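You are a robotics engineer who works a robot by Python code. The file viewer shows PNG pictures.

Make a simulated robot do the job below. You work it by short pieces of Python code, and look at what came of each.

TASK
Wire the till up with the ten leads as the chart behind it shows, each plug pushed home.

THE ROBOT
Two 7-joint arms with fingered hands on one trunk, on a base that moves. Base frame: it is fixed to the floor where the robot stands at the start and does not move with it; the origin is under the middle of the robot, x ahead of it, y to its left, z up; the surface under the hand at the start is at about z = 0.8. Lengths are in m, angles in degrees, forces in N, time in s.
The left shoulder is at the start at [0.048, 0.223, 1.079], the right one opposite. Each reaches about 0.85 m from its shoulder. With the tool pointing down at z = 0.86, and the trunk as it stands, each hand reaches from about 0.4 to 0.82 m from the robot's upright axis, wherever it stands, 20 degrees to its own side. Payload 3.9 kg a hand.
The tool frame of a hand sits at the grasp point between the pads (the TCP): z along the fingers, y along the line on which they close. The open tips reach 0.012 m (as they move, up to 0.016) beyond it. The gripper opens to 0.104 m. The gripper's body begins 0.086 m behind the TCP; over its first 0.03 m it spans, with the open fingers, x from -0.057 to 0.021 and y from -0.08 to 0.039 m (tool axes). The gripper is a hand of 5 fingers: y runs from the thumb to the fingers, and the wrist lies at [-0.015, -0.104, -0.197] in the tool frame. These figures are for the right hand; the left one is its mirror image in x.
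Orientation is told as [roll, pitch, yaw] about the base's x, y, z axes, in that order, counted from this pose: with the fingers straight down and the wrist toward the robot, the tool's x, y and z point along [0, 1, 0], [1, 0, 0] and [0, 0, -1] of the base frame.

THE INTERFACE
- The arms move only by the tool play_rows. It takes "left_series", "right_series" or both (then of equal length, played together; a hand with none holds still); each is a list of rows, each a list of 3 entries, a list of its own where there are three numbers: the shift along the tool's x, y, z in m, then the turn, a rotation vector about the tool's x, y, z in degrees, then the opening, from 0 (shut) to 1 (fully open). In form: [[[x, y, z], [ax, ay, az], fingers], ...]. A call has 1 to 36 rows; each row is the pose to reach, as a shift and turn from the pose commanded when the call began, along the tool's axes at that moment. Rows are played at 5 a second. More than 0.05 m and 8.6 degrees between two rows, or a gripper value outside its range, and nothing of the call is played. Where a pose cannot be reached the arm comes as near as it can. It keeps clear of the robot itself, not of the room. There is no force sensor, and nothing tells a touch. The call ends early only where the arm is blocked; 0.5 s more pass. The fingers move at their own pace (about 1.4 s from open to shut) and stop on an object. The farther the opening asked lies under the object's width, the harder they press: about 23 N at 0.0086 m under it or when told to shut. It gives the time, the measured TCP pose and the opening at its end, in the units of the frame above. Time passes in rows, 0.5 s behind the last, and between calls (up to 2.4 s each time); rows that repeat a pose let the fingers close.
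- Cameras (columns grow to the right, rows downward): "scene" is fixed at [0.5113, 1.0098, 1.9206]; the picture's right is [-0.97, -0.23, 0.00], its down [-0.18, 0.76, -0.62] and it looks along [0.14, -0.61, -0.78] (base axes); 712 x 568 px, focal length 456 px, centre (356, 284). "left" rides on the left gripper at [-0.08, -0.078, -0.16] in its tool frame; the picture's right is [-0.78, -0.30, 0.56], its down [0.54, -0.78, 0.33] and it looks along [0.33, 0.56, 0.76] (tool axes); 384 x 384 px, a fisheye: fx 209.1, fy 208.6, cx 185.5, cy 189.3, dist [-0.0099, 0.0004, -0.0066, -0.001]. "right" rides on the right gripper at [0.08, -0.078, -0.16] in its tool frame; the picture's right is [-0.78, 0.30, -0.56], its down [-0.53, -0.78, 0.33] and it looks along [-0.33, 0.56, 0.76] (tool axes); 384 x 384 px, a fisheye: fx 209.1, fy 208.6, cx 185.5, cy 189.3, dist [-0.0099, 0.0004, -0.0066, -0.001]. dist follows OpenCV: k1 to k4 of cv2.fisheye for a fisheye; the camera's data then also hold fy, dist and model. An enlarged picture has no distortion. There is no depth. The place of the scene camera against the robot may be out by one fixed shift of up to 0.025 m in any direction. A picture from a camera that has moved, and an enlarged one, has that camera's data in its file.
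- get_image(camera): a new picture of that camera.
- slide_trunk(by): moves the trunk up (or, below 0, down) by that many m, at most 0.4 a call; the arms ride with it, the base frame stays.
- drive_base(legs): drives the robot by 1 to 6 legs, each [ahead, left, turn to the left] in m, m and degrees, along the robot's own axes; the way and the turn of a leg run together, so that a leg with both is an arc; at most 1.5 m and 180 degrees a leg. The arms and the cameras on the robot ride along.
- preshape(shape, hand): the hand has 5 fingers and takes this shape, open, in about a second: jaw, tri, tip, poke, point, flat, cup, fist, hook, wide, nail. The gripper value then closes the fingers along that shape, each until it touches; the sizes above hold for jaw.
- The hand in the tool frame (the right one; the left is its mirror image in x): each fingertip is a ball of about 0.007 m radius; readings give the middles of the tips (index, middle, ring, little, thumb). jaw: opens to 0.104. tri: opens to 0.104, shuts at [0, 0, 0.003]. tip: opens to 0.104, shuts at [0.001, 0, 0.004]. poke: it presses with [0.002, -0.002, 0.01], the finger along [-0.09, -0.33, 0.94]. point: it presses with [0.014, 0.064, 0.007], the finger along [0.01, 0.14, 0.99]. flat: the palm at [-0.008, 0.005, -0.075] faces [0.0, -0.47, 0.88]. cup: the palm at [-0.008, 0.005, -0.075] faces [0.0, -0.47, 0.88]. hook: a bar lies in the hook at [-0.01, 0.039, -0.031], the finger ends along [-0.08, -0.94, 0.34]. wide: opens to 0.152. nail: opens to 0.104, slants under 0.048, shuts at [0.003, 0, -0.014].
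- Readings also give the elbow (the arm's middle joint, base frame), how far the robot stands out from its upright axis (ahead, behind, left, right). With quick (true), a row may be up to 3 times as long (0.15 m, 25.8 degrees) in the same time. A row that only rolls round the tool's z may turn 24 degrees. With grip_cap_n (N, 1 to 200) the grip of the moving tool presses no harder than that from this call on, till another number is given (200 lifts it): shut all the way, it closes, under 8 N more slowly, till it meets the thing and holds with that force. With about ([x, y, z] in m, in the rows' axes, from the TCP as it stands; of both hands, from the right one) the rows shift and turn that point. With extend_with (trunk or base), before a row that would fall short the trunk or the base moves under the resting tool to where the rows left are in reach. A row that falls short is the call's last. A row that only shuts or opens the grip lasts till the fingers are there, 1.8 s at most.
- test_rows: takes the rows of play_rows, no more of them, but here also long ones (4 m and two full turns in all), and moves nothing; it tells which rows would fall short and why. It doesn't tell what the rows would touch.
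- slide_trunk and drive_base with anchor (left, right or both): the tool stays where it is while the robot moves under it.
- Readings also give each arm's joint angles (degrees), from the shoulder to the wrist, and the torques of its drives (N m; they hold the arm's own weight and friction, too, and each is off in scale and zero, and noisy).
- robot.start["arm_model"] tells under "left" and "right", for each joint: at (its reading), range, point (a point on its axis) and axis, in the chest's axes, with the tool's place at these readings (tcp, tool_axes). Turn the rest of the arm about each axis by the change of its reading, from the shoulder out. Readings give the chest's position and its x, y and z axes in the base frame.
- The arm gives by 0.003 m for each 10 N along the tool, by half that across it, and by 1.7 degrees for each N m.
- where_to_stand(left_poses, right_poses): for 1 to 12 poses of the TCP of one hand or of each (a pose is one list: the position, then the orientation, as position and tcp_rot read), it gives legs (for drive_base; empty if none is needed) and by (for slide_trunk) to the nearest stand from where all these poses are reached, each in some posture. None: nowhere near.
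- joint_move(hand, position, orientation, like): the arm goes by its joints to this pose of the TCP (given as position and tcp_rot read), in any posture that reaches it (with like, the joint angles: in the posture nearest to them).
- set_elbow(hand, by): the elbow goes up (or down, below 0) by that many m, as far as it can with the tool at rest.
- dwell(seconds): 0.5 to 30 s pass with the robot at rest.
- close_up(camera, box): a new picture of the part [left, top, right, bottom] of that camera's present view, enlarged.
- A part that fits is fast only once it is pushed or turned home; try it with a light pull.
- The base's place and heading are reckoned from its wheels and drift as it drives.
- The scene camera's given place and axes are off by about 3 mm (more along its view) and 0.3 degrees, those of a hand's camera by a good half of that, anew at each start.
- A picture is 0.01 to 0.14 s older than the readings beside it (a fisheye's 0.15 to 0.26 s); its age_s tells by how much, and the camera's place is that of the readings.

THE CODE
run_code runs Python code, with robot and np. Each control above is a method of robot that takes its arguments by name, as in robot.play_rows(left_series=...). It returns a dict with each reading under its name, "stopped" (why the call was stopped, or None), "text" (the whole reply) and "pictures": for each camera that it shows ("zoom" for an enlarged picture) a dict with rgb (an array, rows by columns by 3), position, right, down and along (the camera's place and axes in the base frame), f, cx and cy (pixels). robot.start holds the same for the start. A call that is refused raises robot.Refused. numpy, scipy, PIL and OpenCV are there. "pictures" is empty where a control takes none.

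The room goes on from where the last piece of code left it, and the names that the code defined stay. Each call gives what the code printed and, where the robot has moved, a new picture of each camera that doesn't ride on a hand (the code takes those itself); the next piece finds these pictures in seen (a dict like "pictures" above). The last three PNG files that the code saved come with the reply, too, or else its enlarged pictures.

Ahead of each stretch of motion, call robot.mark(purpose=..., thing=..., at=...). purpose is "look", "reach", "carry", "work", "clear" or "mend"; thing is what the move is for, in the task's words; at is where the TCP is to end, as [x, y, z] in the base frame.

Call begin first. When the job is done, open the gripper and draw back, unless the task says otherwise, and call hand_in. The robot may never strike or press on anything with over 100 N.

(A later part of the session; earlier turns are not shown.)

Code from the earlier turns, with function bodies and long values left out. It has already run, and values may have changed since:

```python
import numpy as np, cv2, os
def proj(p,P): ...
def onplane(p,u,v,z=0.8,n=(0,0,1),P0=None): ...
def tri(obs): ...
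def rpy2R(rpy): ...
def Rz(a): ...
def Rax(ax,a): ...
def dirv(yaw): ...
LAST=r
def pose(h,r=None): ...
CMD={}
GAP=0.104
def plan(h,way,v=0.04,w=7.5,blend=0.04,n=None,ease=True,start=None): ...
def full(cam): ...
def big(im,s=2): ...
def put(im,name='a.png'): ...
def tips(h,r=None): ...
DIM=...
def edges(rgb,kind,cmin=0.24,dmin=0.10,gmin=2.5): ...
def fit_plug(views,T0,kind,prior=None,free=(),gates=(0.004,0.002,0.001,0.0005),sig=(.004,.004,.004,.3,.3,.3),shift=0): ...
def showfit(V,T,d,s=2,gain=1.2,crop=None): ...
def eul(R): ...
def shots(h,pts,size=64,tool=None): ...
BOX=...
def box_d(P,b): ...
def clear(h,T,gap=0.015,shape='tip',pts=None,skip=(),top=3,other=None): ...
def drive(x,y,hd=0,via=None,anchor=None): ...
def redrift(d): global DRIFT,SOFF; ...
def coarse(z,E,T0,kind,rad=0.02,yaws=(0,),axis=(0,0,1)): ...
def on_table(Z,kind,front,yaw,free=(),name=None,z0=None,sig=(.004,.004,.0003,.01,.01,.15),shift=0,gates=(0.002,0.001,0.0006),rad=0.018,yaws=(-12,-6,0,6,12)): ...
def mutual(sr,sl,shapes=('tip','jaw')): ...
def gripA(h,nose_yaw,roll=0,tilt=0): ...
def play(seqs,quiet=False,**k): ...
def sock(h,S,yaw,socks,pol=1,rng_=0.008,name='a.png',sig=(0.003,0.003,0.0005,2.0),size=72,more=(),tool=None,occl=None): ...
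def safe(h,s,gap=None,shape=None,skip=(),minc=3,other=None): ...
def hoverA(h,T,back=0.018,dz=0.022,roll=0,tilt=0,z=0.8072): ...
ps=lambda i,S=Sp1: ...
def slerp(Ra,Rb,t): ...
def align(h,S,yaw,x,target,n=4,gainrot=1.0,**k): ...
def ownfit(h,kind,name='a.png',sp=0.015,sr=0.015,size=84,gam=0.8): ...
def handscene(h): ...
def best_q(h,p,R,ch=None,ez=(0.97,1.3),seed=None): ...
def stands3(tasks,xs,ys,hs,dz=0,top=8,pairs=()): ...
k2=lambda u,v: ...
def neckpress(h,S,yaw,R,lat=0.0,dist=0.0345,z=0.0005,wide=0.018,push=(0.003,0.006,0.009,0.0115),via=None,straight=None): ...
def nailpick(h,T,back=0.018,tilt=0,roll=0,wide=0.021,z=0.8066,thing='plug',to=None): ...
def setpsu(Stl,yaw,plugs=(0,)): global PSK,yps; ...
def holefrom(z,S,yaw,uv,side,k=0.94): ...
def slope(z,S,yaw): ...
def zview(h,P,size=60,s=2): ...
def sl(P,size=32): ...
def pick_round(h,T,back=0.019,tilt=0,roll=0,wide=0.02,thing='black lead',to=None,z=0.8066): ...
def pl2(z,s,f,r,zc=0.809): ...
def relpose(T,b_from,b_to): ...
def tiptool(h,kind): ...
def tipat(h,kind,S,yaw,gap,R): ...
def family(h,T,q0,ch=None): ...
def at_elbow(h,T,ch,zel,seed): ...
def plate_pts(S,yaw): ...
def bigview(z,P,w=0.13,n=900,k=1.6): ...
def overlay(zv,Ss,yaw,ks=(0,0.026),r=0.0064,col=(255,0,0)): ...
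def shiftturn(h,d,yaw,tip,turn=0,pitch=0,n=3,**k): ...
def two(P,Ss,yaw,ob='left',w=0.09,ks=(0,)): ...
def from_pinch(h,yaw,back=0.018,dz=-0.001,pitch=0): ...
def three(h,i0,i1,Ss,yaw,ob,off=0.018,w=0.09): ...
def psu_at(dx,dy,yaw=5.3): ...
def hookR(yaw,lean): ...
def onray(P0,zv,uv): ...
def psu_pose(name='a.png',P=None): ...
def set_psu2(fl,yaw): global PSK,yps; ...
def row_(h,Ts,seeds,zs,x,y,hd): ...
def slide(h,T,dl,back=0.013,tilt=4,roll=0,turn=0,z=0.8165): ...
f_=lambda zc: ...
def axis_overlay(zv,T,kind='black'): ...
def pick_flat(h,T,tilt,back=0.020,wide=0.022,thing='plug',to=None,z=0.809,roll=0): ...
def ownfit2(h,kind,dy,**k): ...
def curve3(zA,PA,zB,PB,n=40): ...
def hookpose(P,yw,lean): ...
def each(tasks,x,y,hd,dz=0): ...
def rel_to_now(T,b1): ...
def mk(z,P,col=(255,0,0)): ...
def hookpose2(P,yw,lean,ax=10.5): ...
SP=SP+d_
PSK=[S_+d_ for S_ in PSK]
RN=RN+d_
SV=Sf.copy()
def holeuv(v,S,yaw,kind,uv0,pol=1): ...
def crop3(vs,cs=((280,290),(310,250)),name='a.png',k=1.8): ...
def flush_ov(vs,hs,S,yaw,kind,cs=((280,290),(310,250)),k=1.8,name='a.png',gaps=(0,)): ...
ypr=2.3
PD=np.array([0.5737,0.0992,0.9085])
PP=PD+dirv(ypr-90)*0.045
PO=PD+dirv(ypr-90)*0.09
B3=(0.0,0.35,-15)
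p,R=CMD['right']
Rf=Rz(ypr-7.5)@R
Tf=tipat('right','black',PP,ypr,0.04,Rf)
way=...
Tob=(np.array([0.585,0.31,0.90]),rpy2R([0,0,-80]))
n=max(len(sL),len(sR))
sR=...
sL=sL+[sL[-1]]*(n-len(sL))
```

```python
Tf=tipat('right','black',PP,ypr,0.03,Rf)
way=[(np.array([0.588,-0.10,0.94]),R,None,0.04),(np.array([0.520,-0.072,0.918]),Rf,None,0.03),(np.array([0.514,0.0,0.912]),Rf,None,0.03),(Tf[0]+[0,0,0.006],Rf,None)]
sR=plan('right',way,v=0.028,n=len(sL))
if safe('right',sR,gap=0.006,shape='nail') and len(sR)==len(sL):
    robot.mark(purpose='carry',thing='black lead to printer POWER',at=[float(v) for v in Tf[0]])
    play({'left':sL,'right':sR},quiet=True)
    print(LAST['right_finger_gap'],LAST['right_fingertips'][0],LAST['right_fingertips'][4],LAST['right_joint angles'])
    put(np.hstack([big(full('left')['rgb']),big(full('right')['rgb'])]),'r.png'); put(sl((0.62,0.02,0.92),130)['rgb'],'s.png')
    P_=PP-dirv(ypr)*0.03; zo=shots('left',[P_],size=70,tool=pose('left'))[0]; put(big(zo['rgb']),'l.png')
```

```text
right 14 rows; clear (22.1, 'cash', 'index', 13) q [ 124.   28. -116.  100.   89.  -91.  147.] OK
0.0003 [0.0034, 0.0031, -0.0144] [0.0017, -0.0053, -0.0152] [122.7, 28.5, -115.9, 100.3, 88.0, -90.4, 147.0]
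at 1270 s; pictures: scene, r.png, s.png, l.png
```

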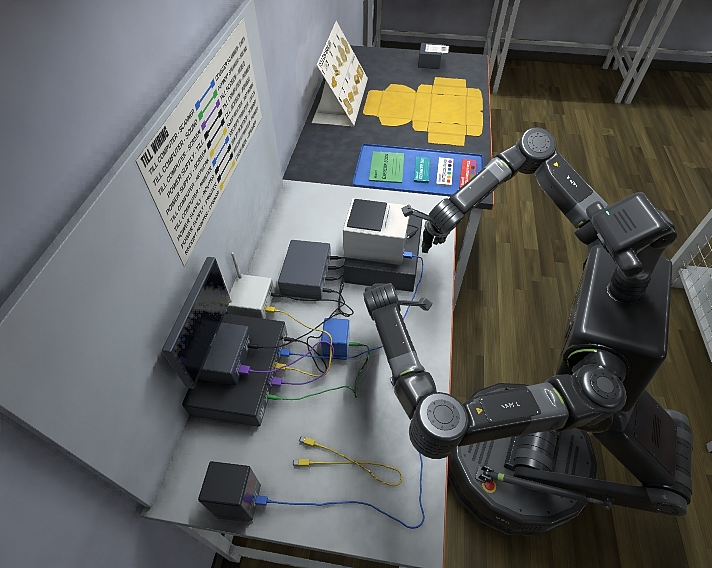

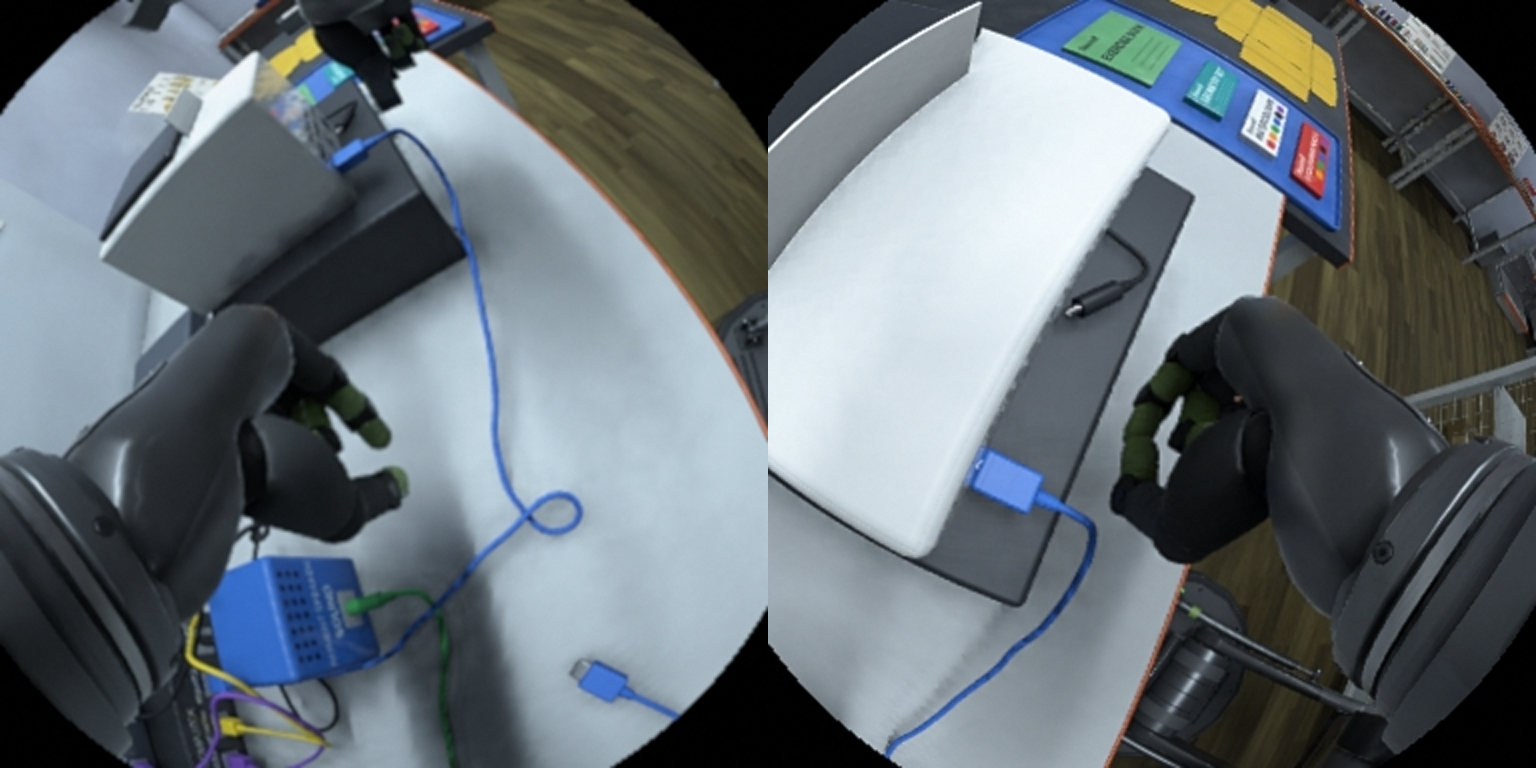

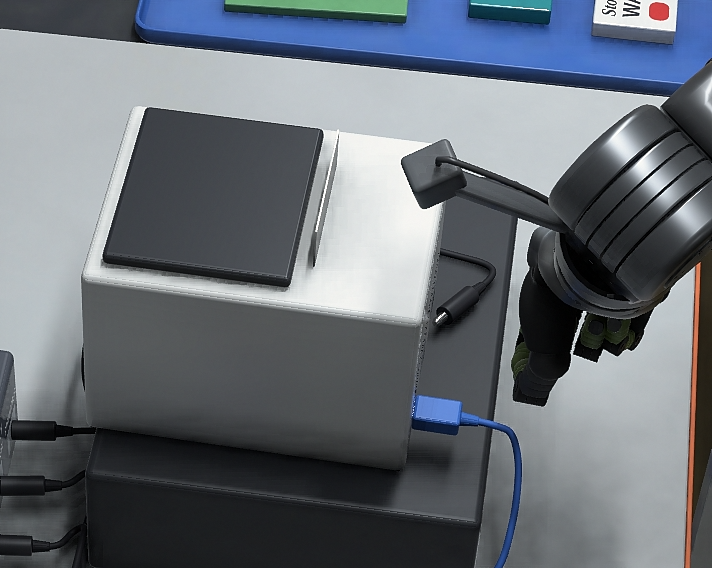

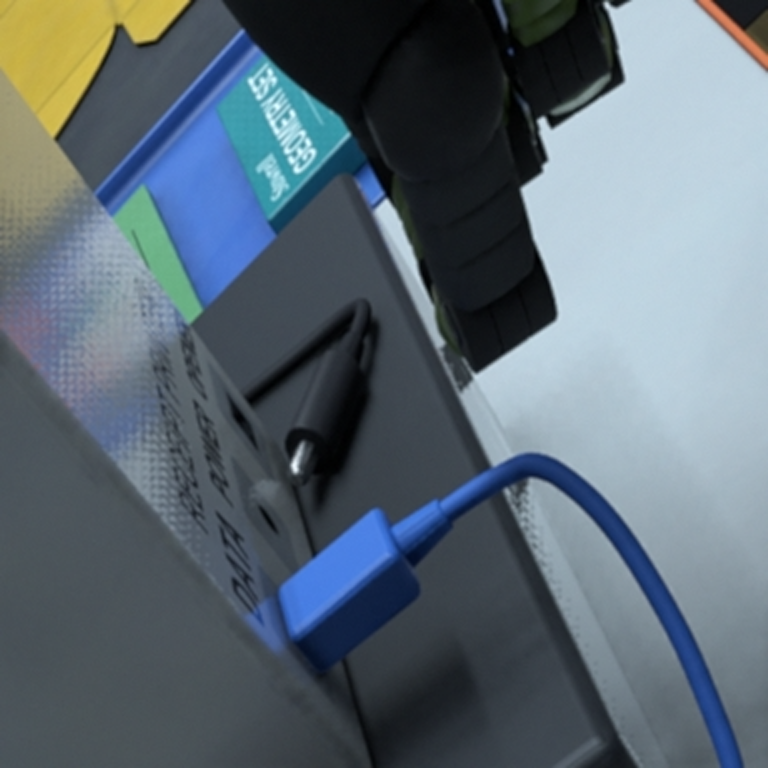

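```python
put(bigview(sl((0.77,0.03,0.86),60),np.array([0.77,0.03,0.86]),0.16,700,2.0)['rgb'],'s.png')
zq=sl((0.555,-0.005,0.893),36); zo=shots('right',[np.array([0.555,-0.005,0.893])],size=80,tool=CMD['right'])[0]
zq['rgb']=(255*(zq['rgb']/255.)**0.6).astype(np.uint8); zo['rgb']=(255*(zo['rgb']/255.)**0.6).astype(np.uint8)
put(np.hstack([zq['rgb'],cv2.resize(zo['rgb'],(568,568))]),'a.png')
```

```text
at 1270 s; pictures: s.png, a.png
```

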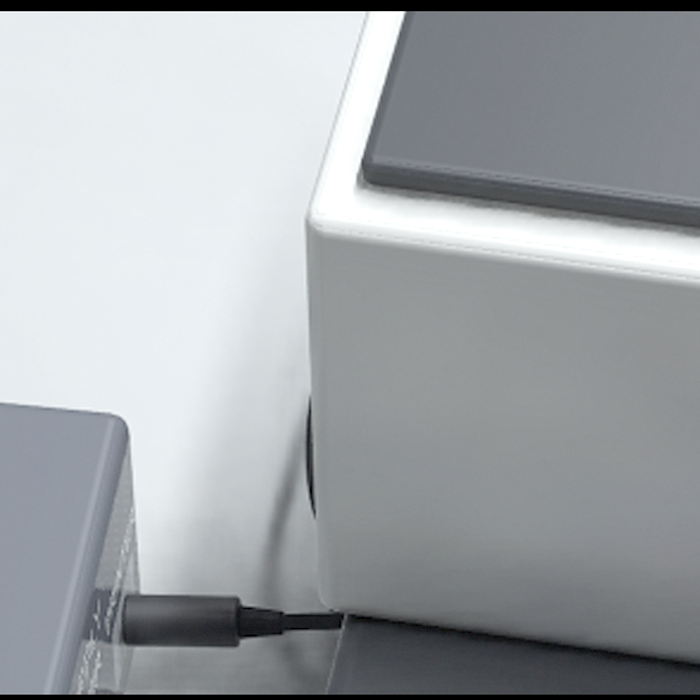

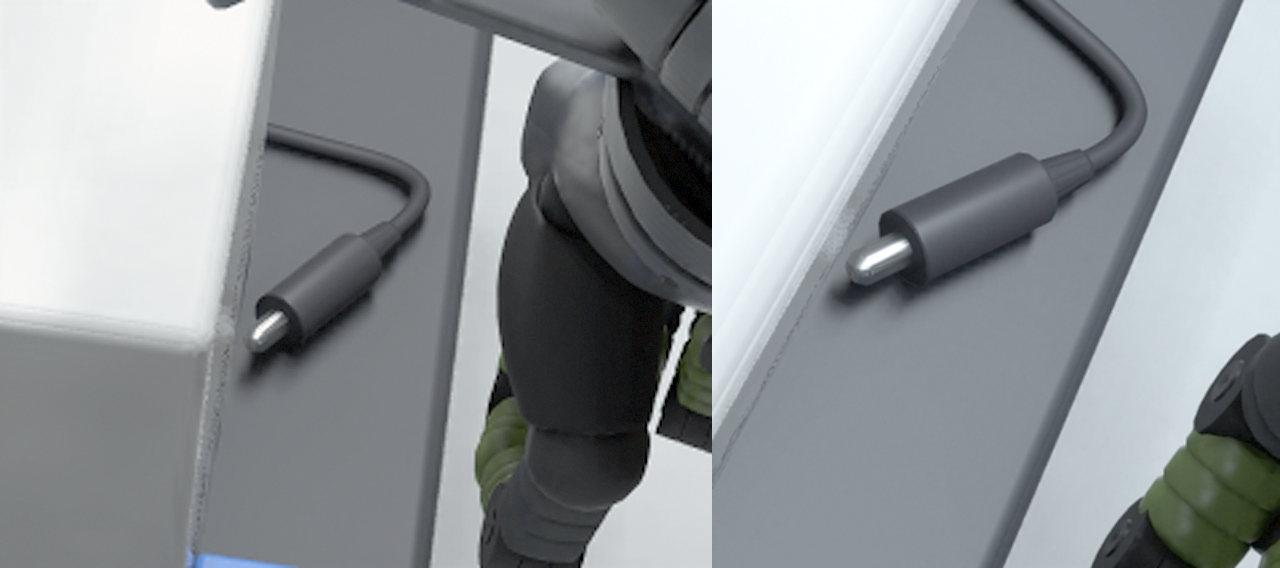

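```python
k_=384/568
Fs=onplane(zq,280,320,0.8924); Rs=onplane(zq,365,255,0.8924); Fo=onplane(zo,(905-712)*k_,247*k_,0.8924); Ro=onplane(zo,(1035-712)*k_,185*k_,0.8924)
print(Fs,Rs,Fo,Ro,np.degrees(np.arctan2(*(Fs-Rs)[1::-1])),np.degrees(np.arctan2(*(Fo-Ro)[1::-1])))
print('bend',onplane(zq,425,195,0.889),onplane(zo,(1138-712)*k_,110*k_,0.889),'cable',onplane(zq,270,130,0.889))
print('cash edge',onplane(zq,470,300,0.886),onplane(zo,(1140-712)*k_,240*k_,0.886))
zd=shots('right',[PD-dirv(ypr)*0.012],size=80,tool=CMD['right'])[0]
TDo_=fit_plug([(zd,edges(zd['rgb'],'blue'))],coarse(zd,edges(zd['rgb'],'blue'),(PD,Rz(ypr)),'blue',0.014,(-3,0,3)),'blue',sig=(.004,.004,.0003,.01,.01,.05),free=(),shift=0,gates=(0.002,0.001,0.0006))
print('DATA by right cam',TDo_[0][0],eul(TDo_[0][1]),PD); put(showfit(TDo_[2],TDo_[0],TDo_[1],crop=420),'a.png')
```

```text
[0.5694 0.0066 0.8924] [ 0.5558 -0.0151  0.8924] [ 0.5693 -0.003   0.8924] [ 0.5568 -0.0253  0.8924] 57.8460043761107 60.760509800375495
bend [ 0.5467 -0.0381  0.889 ] [ 0.5476 -0.0519  0.889 ] cable [ 0.5799 -0.0494  0.889 ]
cash edge [ 0.5339 -0.0139  0.886 ] [ 0.5362 -0.0319  0.886 ]
DATA by right cam [0.5721 0.0932 0.909 ] [-0.1  0.4  2.8] [0.5737 0.0992 0.9085]
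at 1270 s; pictures: a.png
```

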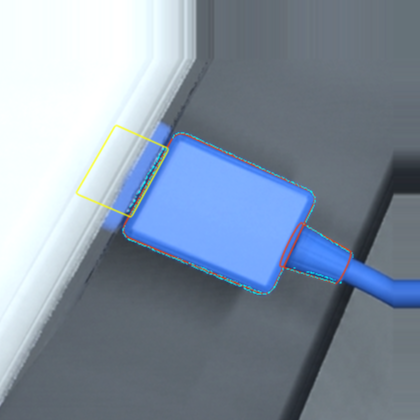

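```python
d_=np.array([-0.0014,-0.0062,0]); redrift(d_); SV=SV+d_; SP=SP+d_; PSK=[S_+d_ for S_ in PSK]; RN=RN+d_; PD=PD+d_; PP=PP+d_; PO=PO+d_
b=BOX['cash']; BOX['cash']=((b[0][0]+0.005,b[0][1]),)+b[1:]
zq=sl((0.555,-0.012,0.893),30); zq['rgb']=(255*(zq['rgb']/255.)**0.6).astype(np.uint8)
zlo=shots('left',[np.array([0.555,-0.012,0.893])],size=40,tool=pose('left'))[0]; zlo['rgb']=(255*(zlo['rgb']/255.)**0.6).astype(np.uint8)
To=on_table([zo],'black',(0.569,-0.003),60,name='a.png',z0=0.886,rad=0.005)
Ts=on_table([zq],'black',(0.568,0.0),58,name='b.png',z0=0.886,rad=0.005)
Tl_=on_table([zlo],'black',(0.568,-0.002),58,name='c.png',z0=0.886,rad=0.010)
```

```text
drift now [-0.016   0.0028  0.    ]
black front [ 0.5692 -0.001   0.8924] rpy [ 0.  0. 61.] (172, 0.24, array([], dtype=float64)) {}
black front [0.5677 0.0029 0.8924] rpy [-0.   0.  59.6] (187, 0.22, array([], dtype=float64)) {}
black front [ 0.5689 -0.0043  0.8924] rpy [-0.  0. 53.] (127, 0.31, array([], dtype=float64)) {}
at 1270 s; pictures: a.png, b.png, c.png
```

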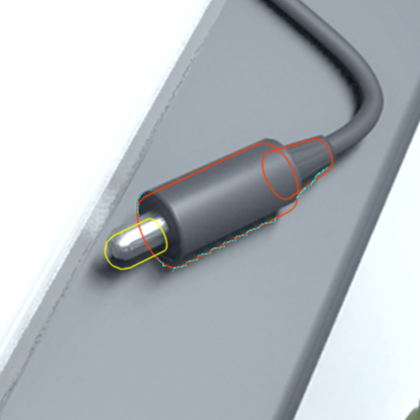

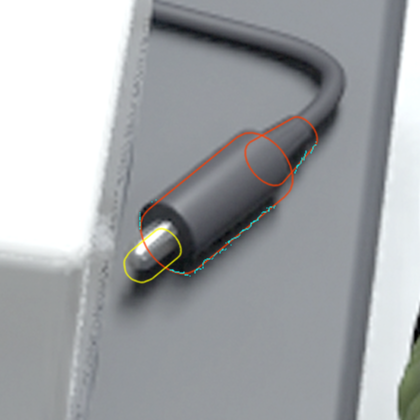

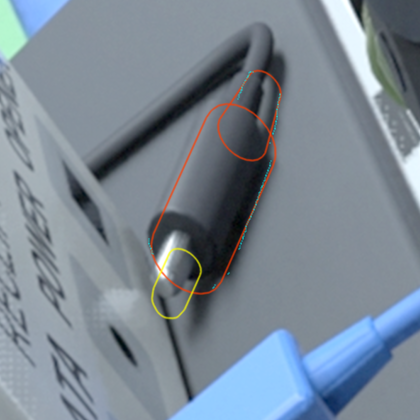

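```python
TDc=(np.array([0.5693,-0.002,0.8924]),Rz(60))
for back in (0.019,0.021,0.023):
  for tilt in (12,18):
    for roll in (-5,0):
        T_=hoverA('right',TDc,back=back,dz=0,roll=roll,tilt=tilt,z=0.8905); print(back,tilt,roll,clear('right',T_,0.017,'nail',top=2))
p,R=CMD['right']; Rv=gripA('right',0,11,20)
way=[(np.array([0.505,0.0,0.97]),R,0.017/GAP,0.04),(np.array([0.56,-0.115,0.985]),Rv,0.017/GAP)]
s=plan('right',way,v=0.035)
if safe('right',s,shape='nail'):
    robot.mark(purpose='mend',thing='black printer power lead',at=[0.56,-0.115,0.985])
    play({'right':s},quiet=True)
    zr=full('right'); put(big(zr['rgb']),'r.png')
    zo2=shots('right',[np.array([0.72,-0.06,0.88])],size=130,tool=CMD['right'])[0]; put(big((255*(zo2['rgb']/255.)**0.6).astype(np.uint8)),'l.png')
```

```text
0.019 12 -5 [(-3.5, 'cash', 'thumb'), (-1.6, 'printer', 'index')]
0.019 12 0 [(-3.5, 'cash', 'index'), (-1.6, 'printer', 'index')]
0.019 18 -5 [(-3.6, 'cash', 'thumb'), (-1.7, 'printer', 'index')]
0.019 18 0 [(-3.5, 'cash', 'index'), (-1.7, 'printer', 'index')]
0.021 12 -5 [(-3.5, 'cash', 'thumb'), (0.4, 'printer', 'index')]
0.021 12 0 [(-3.5, 'cash', 'index'), (0.4, 'printer', 'index')]
0.021 18 -5 [(-3.6, 'cash', 'thumb'), (0.3, 'printer', 'index')]
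0.021 18 0 [(-3.5, 'cash', 'index'), (0.3, 'printer', 'index')]
0.023 12 -5 [(-3.5, 'cash', 'thumb'), (2.4, 'printer', 'index')]
0.023 12 0 [(-3.5, 'cash', 'index'), (2.4, 'printer', 'index')]
0.023 18 -5 [(-3.6, 'cash', 'thumb'), (2.3, 'printer', 'index')]
0.023 18 0 [(-3.5, 'cash', 'index'), (2.3, 'printer', 'index')]
right 9 rows; clear (29.8, 'pl_pdata', 'thumb', 0) q [ 129.   45. -117.   90.   80.  -85.  128.] OK
at 1273 s; pictures: scene, r.png, l.png
```

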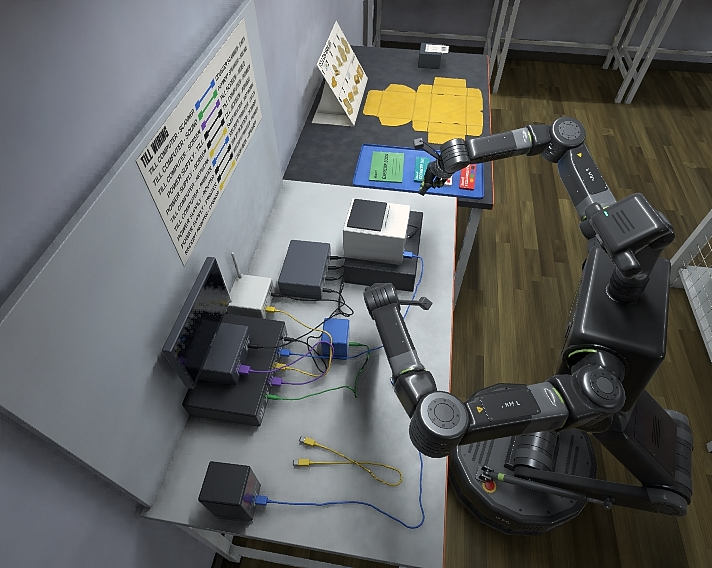

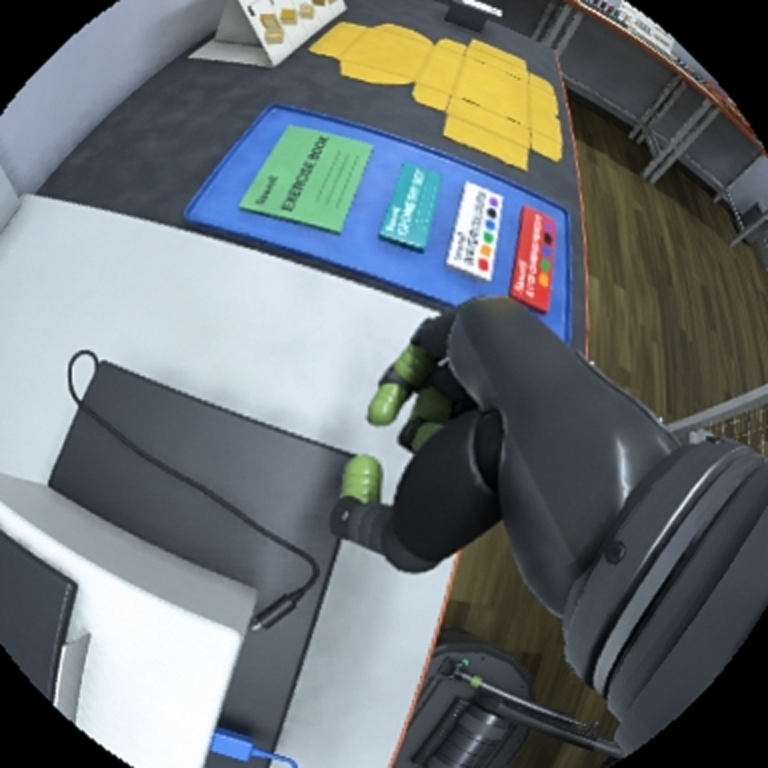

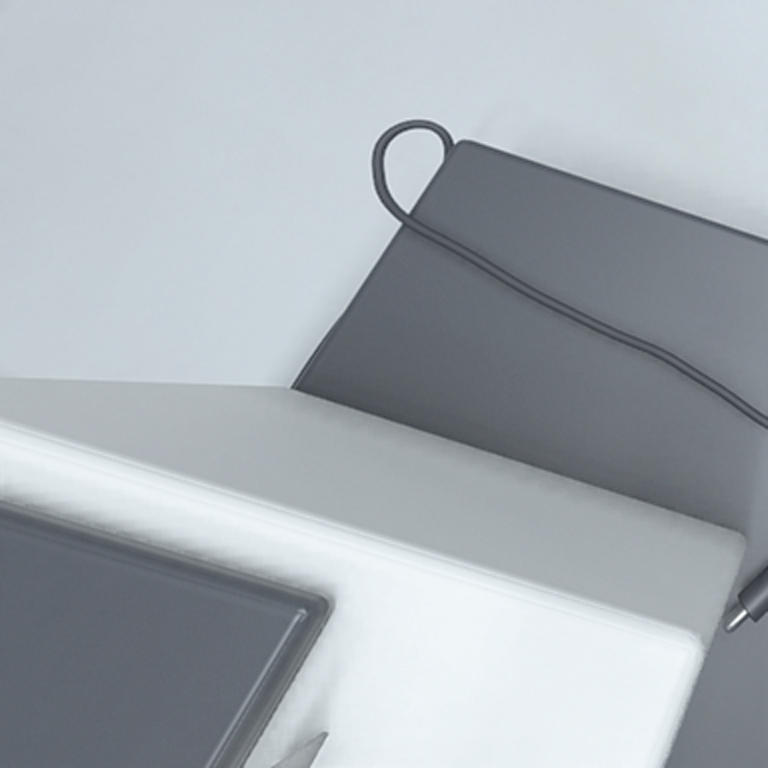

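```python
P_=np.array([0.563,-0.018,0.89]); zo3=bigview(shots('right',[P_],size=64,tool=CMD['right'])[0],P_,0.09,800,1.6)
def plug_ov(z,T,kind='black'):
    D=DIM[kind]; im=z['rgb'].copy()
    for x_,r_ in ((0.012,0.001),(0,0.0028),(0,D['w']),(-D['L'],D['w']),(-D['L']-0.01,0.0028)):
        C_=np.array([T[0]+T[1]@np.array([x_,r_*np.cos(a),r_*np.sin(a)]) for a in np.linspace(0,6.283,32)])
        cv2.polylines(im,[np.round(proj(z,C_)*8).astype(np.int32)],True,(255,0,0),1,cv2.LINE_AA,3)
    return im
im=plug_ov(zo3,TDc); b=BOX['printer']; cr=np.r_[b[0],0.886]+dirv(b[1]-90)*b[3]
cv2.polylines(im,[np.round(proj(zo3,np.array([cr+dirv(b[1])*0.04,cr,cr+dirv(b[1]+90)*0.04,cr,cr+[0,0,0.05]]))*8).astype(np.int32)],False,(0,255,0),1,cv2.LINE_AA,3)
put(im,'a.png'); print(cr,DIM['black'])
```

```text
[ 0.5769 -0.0219  0.886 ] {'L': 0.026, 'w': 0.0064, 'h': 0.0064, 'r': 0.0012, 'Lr': 0.01, 'r1': 0.0044, 'r2': 0.003, 'Ln': 0.0095, 'wn': 0.0029, 'hn': 0.0029, 'round': True}
at 1273 s; pictures: a.png
```

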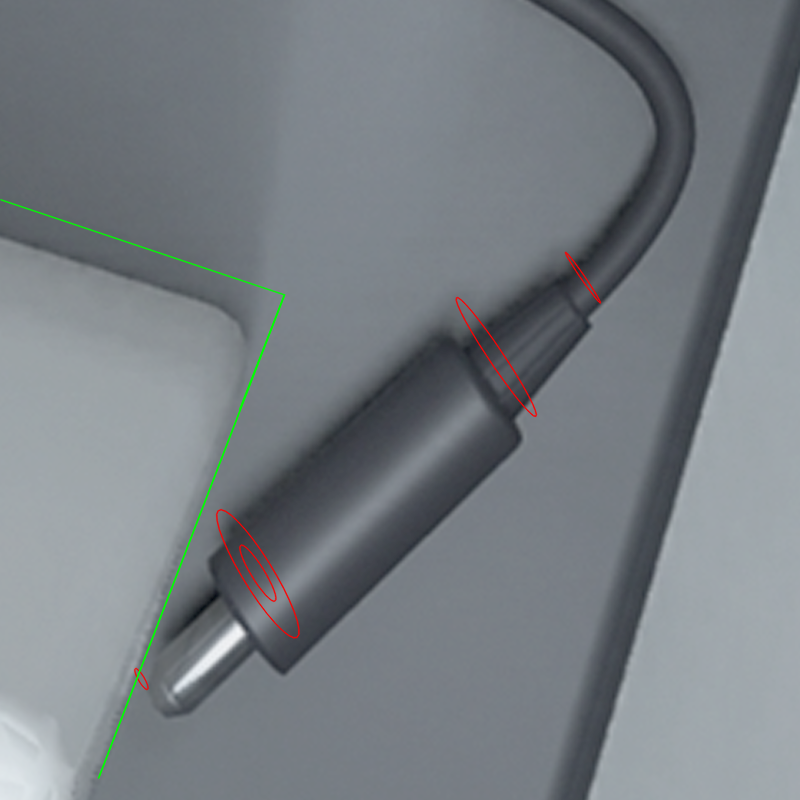

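```python
F_=onplane(zo3,247,615,0.8924); R_=onplane(zo3,483,385,0.8924); cr2=onplane(zo3,258,318,0.887); print(F_,R_,np.linalg.norm(F_-R_),np.degrees(np.arctan2(*(F_-R_)[1::-1])),cr2,onplane(zo3,0,240,0.887),onplane(zo3,680,150,0.889))
print(tri([(zo3,247,615),(zo,(905-712)*k_,247*k_)]),tri([(zo3,483,385),(zo,(1035-712)*k_,185*k_)]))
yw=float(np.degrees(np.arctan2(*(F_-R_)[1::-1]))); TDc=(F_,Rz(yw))
b=BOX['printer']; BOX['printer']=(b[0],b[1],b[2],0.136)+b[4:]
pin=F_-dirv(yw)*0.021; print('corner from pinch (along, toward index)',(cr2-pin)@dirv(yw),(cr2-pin)@dirv(yw-90))
for back in (0.02,0.021,0.022):
    T_=hoverA('right',TDc,back=back,dz=0,roll=0,tilt=12,z=0.8905); print(back,clear('right',T_,0.017,'nail',top=3))
Th=hoverA('right',TDc,back=0.021,dz=0.024,roll=0,tilt=12,z=0.8905); Th=(Th[0]+dirv(yw+90)*0.004,Th[1])
way=[(Th[0]+np.array([-0.022,-0.022,0.05]),Th[1],0.018/GAP,0.03),(Th[0],Th[1],0.018/GAP)]
s=plan('right',way,v=0.028); safe('right',s,shape='nail')
```

```text
[0.5687 0.0012 0.8924] [ 0.5564 -0.022   0.8924] 0.026263724097728702 62.06488981734145 [ 0.5783 -0.0195  0.887 ] [ 0.6036 -0.0179  0.887 ] [ 0.5464 -0.046   0.889 ]
(array([ 0.5691, -0.0001,  0.8979]), [np.float64(0.00020756862384743136), np.float64(0.00020756862384732562)]) (array([ 0.5569, -0.0227,  0.8965]), [np.float64(0.00017349958329598448), np.float64(0.0001734995832960382)])
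corner from pinch (along, toward index) 0.00716859118270521 0.018219776867487054
0.02 [(-3.5, 'cash', 'index'), (-0.4, 'printer', 'index'), (68.6, 'paper', 'palm')]
0.021 [(-3.5, 'cash', 'index'), (0.6, 'printer', 'index'), (69.4, 'paper', 'palm')]
0.022 [(-3.5, 'cash', 'index'), (1.6, 'printer', 'index'), (70.3, 'paper', 'palm')]
right 13 rows; clear (0.4, 'printer', 'index', 12) q [ 123.   49. -119.  106.   67.  -56.   86.] NOT OK every row is in reach
right fingertips at the last pose, as now bent (base frame): [[0.57, -0.024, 0.911], [0.545, -0.031, 0.941], [0.533, -0.045, 0.947], [0.526, -0.055, 0.949], [0.541, -0.01, 0.912]]
at 1273 s; pictures: scene
```

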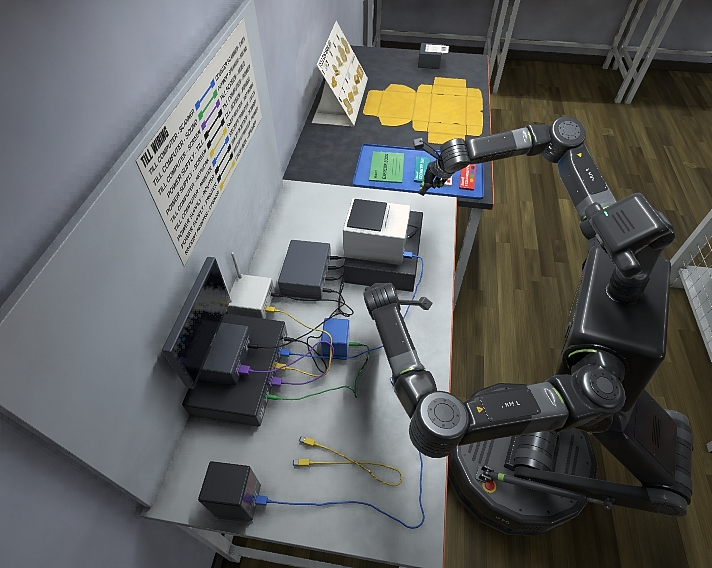

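```python
def regrip_T(F,yw,off=14,back=0.019):
    pin=F-dirv(yw)*back; return (pin+dirv(yw-off)*back,Rz(yw-off))
Tq=regrip_T(F_,yw)
print(clear('right',hoverA('right',Tq,back=0.019,dz=0,roll=0,tilt=12,z=0.8905),0.018,'nail',top=2))
Th=hoverA('right',Tq,back=0.019,dz=0.022,roll=0,tilt=12,z=0.8905); Th=(Th[0]+np.array([-0.002,-0.002,0]),Th[1])
way=[(Th[0]+np.array([-0.022,-0.026,0.05]),Th[1],0.018/GAP,0.03),(Th[0],Th[1],0.018/GAP)]
s=plan('right',way,v=0.028)
if safe('right',s,shape='nail'):
    robot.mark(purpose='mend',thing='black printer power plug',at=[float(v) for v in Th[0]-[0,0,0.022]])
    play({'right':s},quiet=True)
    P_=np.array([0.563,-0.015,0.895]); zo4=bigview(shots('right',[P_],size=90,tool=pose('right'))[0],P_,0.09,800,1.6)
    im=plug_ov(zo4,TDc); cv2.polylines(im,[np.round(proj(zo4,np.array([cr2,cr2+[0,0,0.05]]))*8).astype(np.int32)],False,(0,255,0),1,cv2.LINE_AA,3)
    for t_ in tips('right')[[0,4]]: cv2.circle(im,tuple(int(v) for v in proj(zo4,t_)),4,(255,255,0),-1)
    put(im,'a.png'); print(tips('right')[[0,4]],LAST['right_finger_gap'],pose('right')[0]-CMD['right'][0])
    zl4=bigview(shots('left',[P_],size=48,tool=pose('left'))[0],P_,0.09,800,1.8); put(zl4['rgb'],'l.png')
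```

```text
[(-3.5, 'cash', 'index'), (2.7, 'printer', 'index')]
right 11 rows; clear (5.4, 'printer', 'index', 10) q [ 124.   45. -120.  106.   64.  -65.  102.] OK
[[ 0.5709 -0.0295  0.9096]
 [ 0.546  -0.0082  0.9105]] 0.0175 [ 0.0005 -0.0003 -0.0018]
at 1275 s; pictures: scene, a.png, l.png
```

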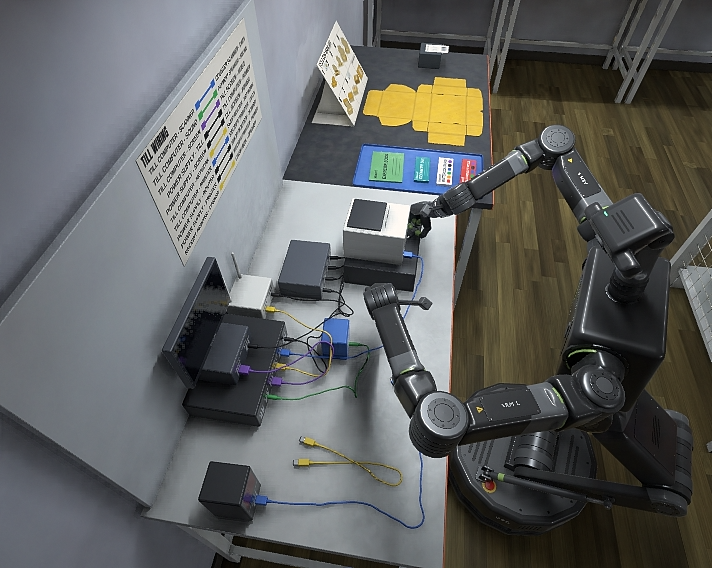

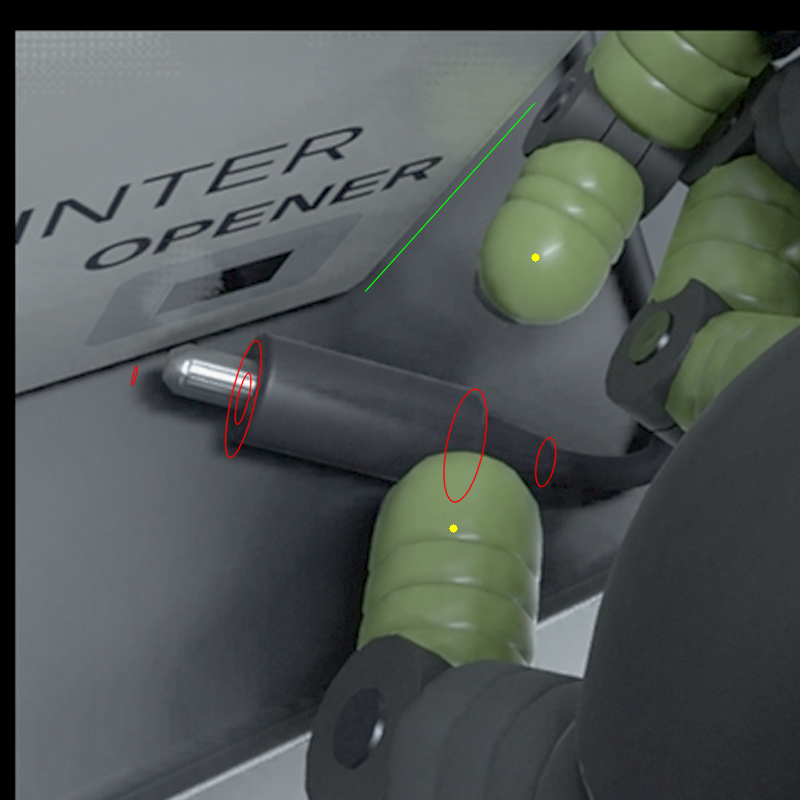

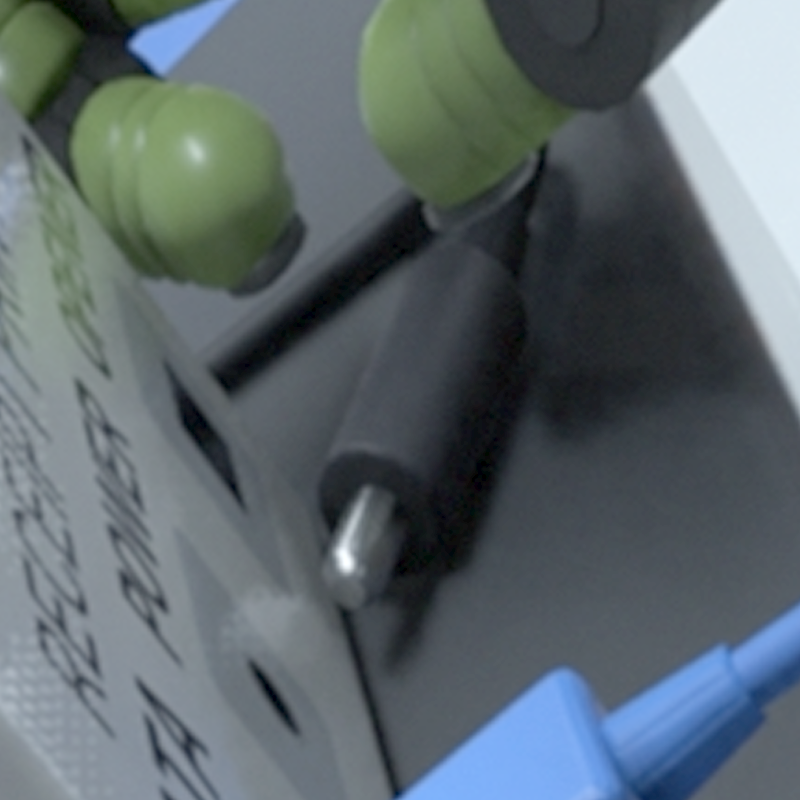

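```python
Sf,yf,Z_=sock('right',PO,ypr,[(0,'yellow'),(-0.045,'black')],pol=-1,rng_=0.008,tool=CMD['right'],name='k.png',size=64); print(Sf,yf,PO)
F2=onplane(zo4,251,392,0.8924); print(F2,F_)
Tq=regrip_T((F_+F2)/2,yw)
ok=pick_round('right',Tq,back=0.019,tilt=12,roll=0,wide=0.018,thing='black lead to printer POWER',to=PP-dirv(ypr)*0.03,z=0.8903)
P_=np.array([0.563,-0.015,0.915])
put(np.hstack([bigview(shots('right',[P_],size=90,tool=pose('right'))[0],P_,0.09,700,1.6)['rgb'],bigview(shots('left',[P_],size=48,tool=pose('left'))[0],P_,0.09,700,1.8)['rgb']]),'a.png')
```

```text
face [0.5771 0.0048 0.9087] yaw 2.7 moved mm [ 0.1 -0.3  0.2] n 432 rms 0.09
[0.5771 0.0048 0.9087] 2.7324820834276298 [0.5759 0.0031 0.9085]
[0.5691 0.0001 0.8924] [0.5687 0.0012 0.8924]
down: force [ 2.3 -0.5 -8. ] tips z [0.8914 0.894 ] lag [-0.4 -0.2  2.2]
gap 0.0074 0.0067 [0.0035, 0.0082, -0.0131] [0.003, -0.0124, -0.0161]
at 1279 s; pictures: scene, k.png, a.png
```

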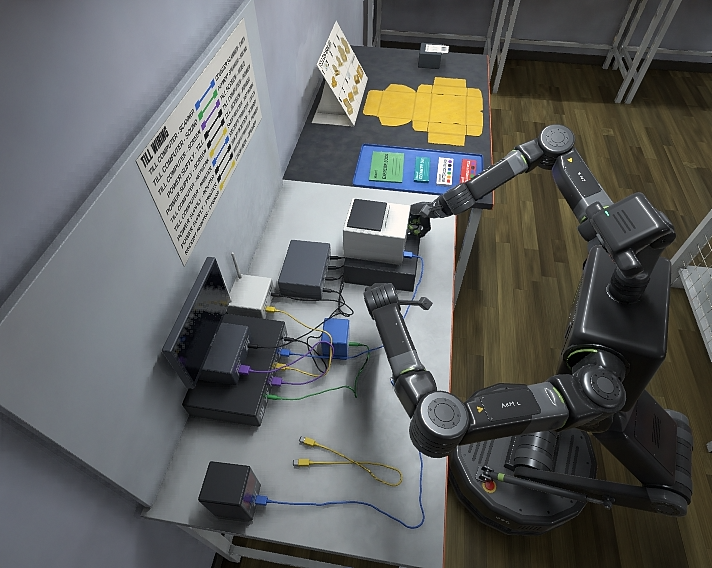

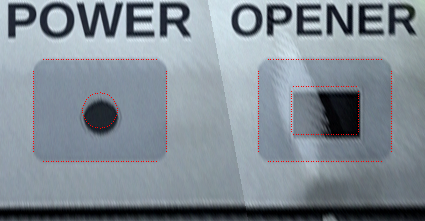

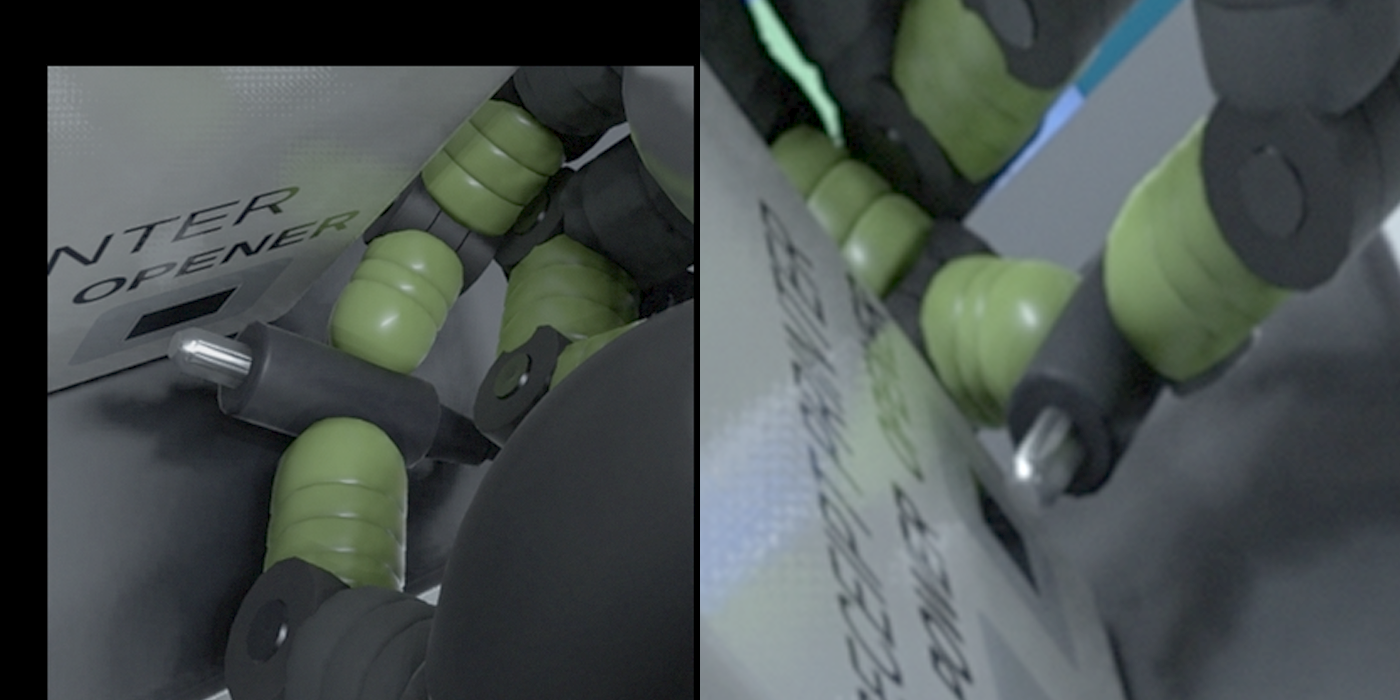

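```python
PO=Sf.copy(); ypr=2.7; PP=PO+dirv(ypr+90)*0.045; print(PP)
def pitchup(R,yaw,a): return Rax(dirv(yaw+90),-a)@R
p,R=CMD['right']; Rgr=R.copy(); ygr=yw-14
R1=pitchup(R,ygr,28)
way=[(p+np.array([-0.012,-0.022,0.012]),R,0.0,0.012),(np.array([0.565,-0.075,0.97]),pitchup(R,ygr,14),0.0,0.04),(np.array([0.63,-0.085,1.07]),R1,0.0)]
s=plan('right',way,v=0.022)
print(min(float(box_d((p_+R_@tiptool('right','black'))[None],BOX['printer'])[0]) for p_,R_,o in s[2:]))
if safe('right',s,gap=0.007,shape='nail'):
    robot.mark(purpose='mend',thing='curl in the black printer power lead',at=[0.63,-0.085,1.07])
    play({'right':s},quiet=True,grip_cap_n=200)
    print(LAST['right_finger_gap'],LAST['right_fingertips'][0],LAST['right_fingertips'][4],LAST['right_joint angles'])
    put(big(full('right')['rgb']),'r.png'); put(sl((0.70,-0.04,0.98),130)['rgb'],'s.png')
```

```text
[0.575  0.0498 0.9087]
0.010194429959778763
right 12 rows; clear (10.4, 'printer', 'index', 0) q [ 128.   53. -109.   85.   86.  -48.   81.] OK
0.0055 [0.0035, 0.0082, -0.0131] [0.0032, -0.0125, -0.0152] [129.2, 53.5, -109.8, 86.1, 85.7, -48.1, 82.0]
at 1282 s; pictures: scene, r.png, s.png
```

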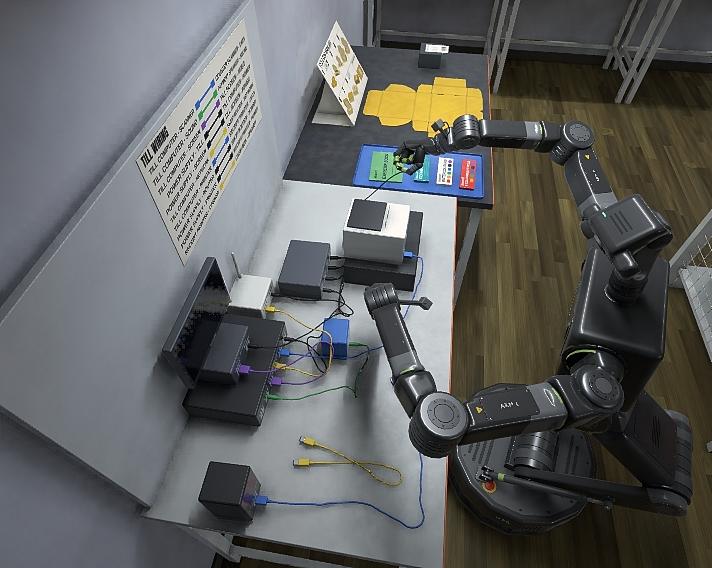

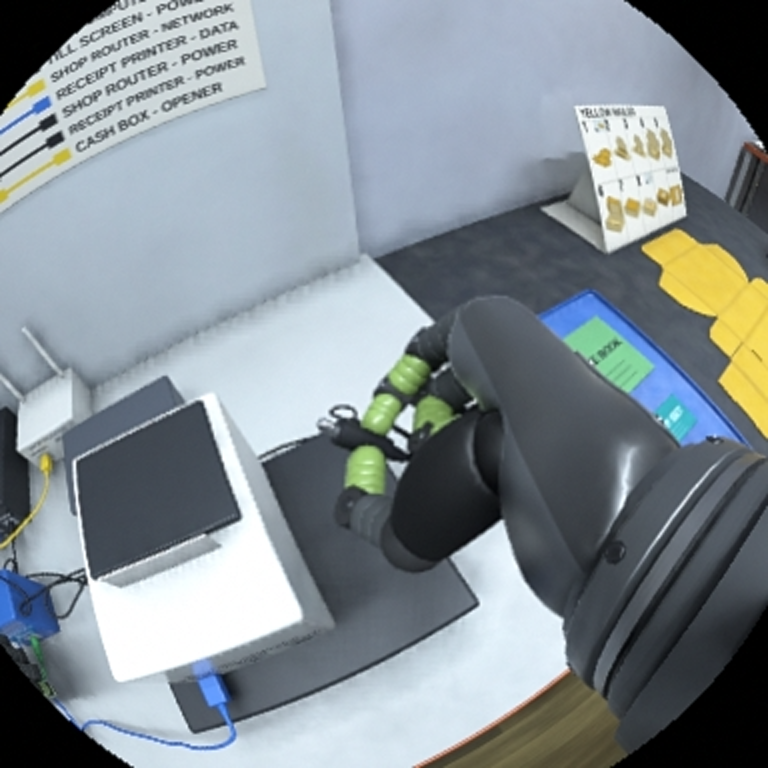

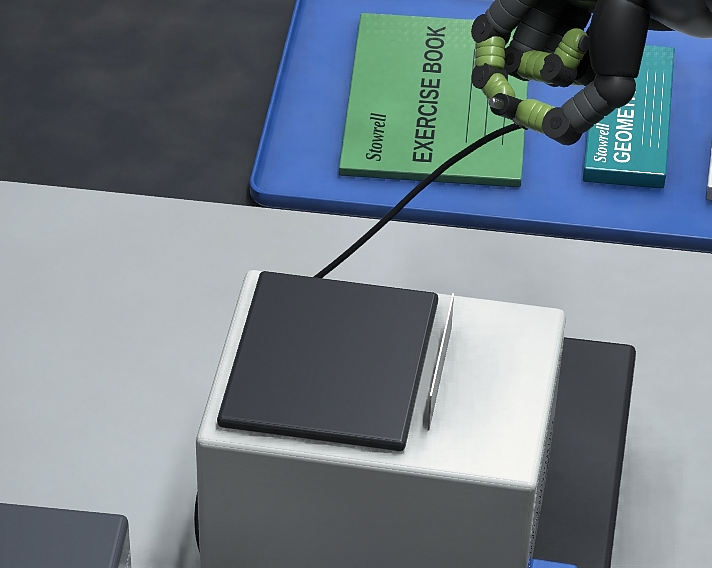

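```python
zo2=shots('right',[np.array([0.77,-0.07,0.88])],size=80,tool=CMD['right'])[0]; put(big((255*(zo2['rgb']/255.)**0.6).astype(np.uint8)),'l.png')
print([np.round(proj(zo2,np.array(P_))*2) for P_ in [(0.757,-0.02,0.886),(0.76,-0.07,0.886),(0.763,-0.115,0.886)]])
```

```text
[array([216., 474.]), array([428., 372.]), array([608., 283.])]
at 1282 s; pictures: l.png
```

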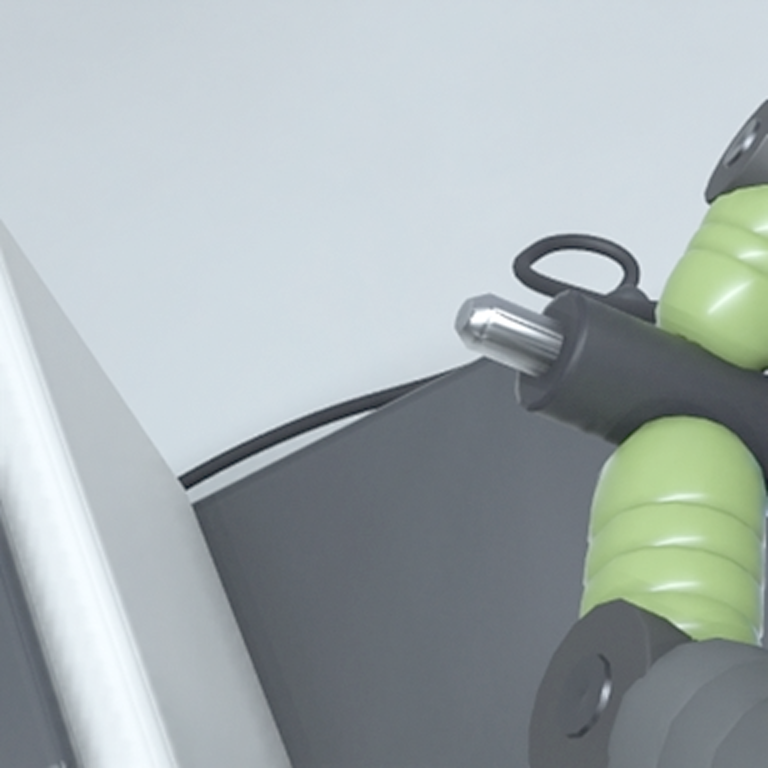

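```python
p,R=CMD['right']
R2=pitchup(Rgr,ygr,38)
s=plan('right',[(np.array([0.72,-0.075,1.12]),R2,0.0,0.04),(np.array([0.765,-0.06,1.185]),R2,0.0)],v=0.022)
if safe('right',s,gap=0.007,shape='nail'):
    play({'right':s},quiet=True)
    print(LAST['right_finger_gap'],LAST['right_fingertips'][0],LAST['right_fingertips'][4],LAST['right_joint angles'])
    put(big(full('right')['rgb']),'r.png'); put(sl((0.76,-0.02,1.0),170)['rgb'],'s.png')
```

```text
right 11 rows; clear (89.4, 'printer', 'thumb', 0) q [122.  21. -96.  29. 107. -52.  54.] OK
0.0054 [0.0035, 0.0082, -0.0131] [0.0032, -0.0125, -0.0152] [121.1, 22.5, -93.6, 30.2, 103.9, -52.1, 54.9]
at 1285 s; pictures: scene, r.png, s.png
```

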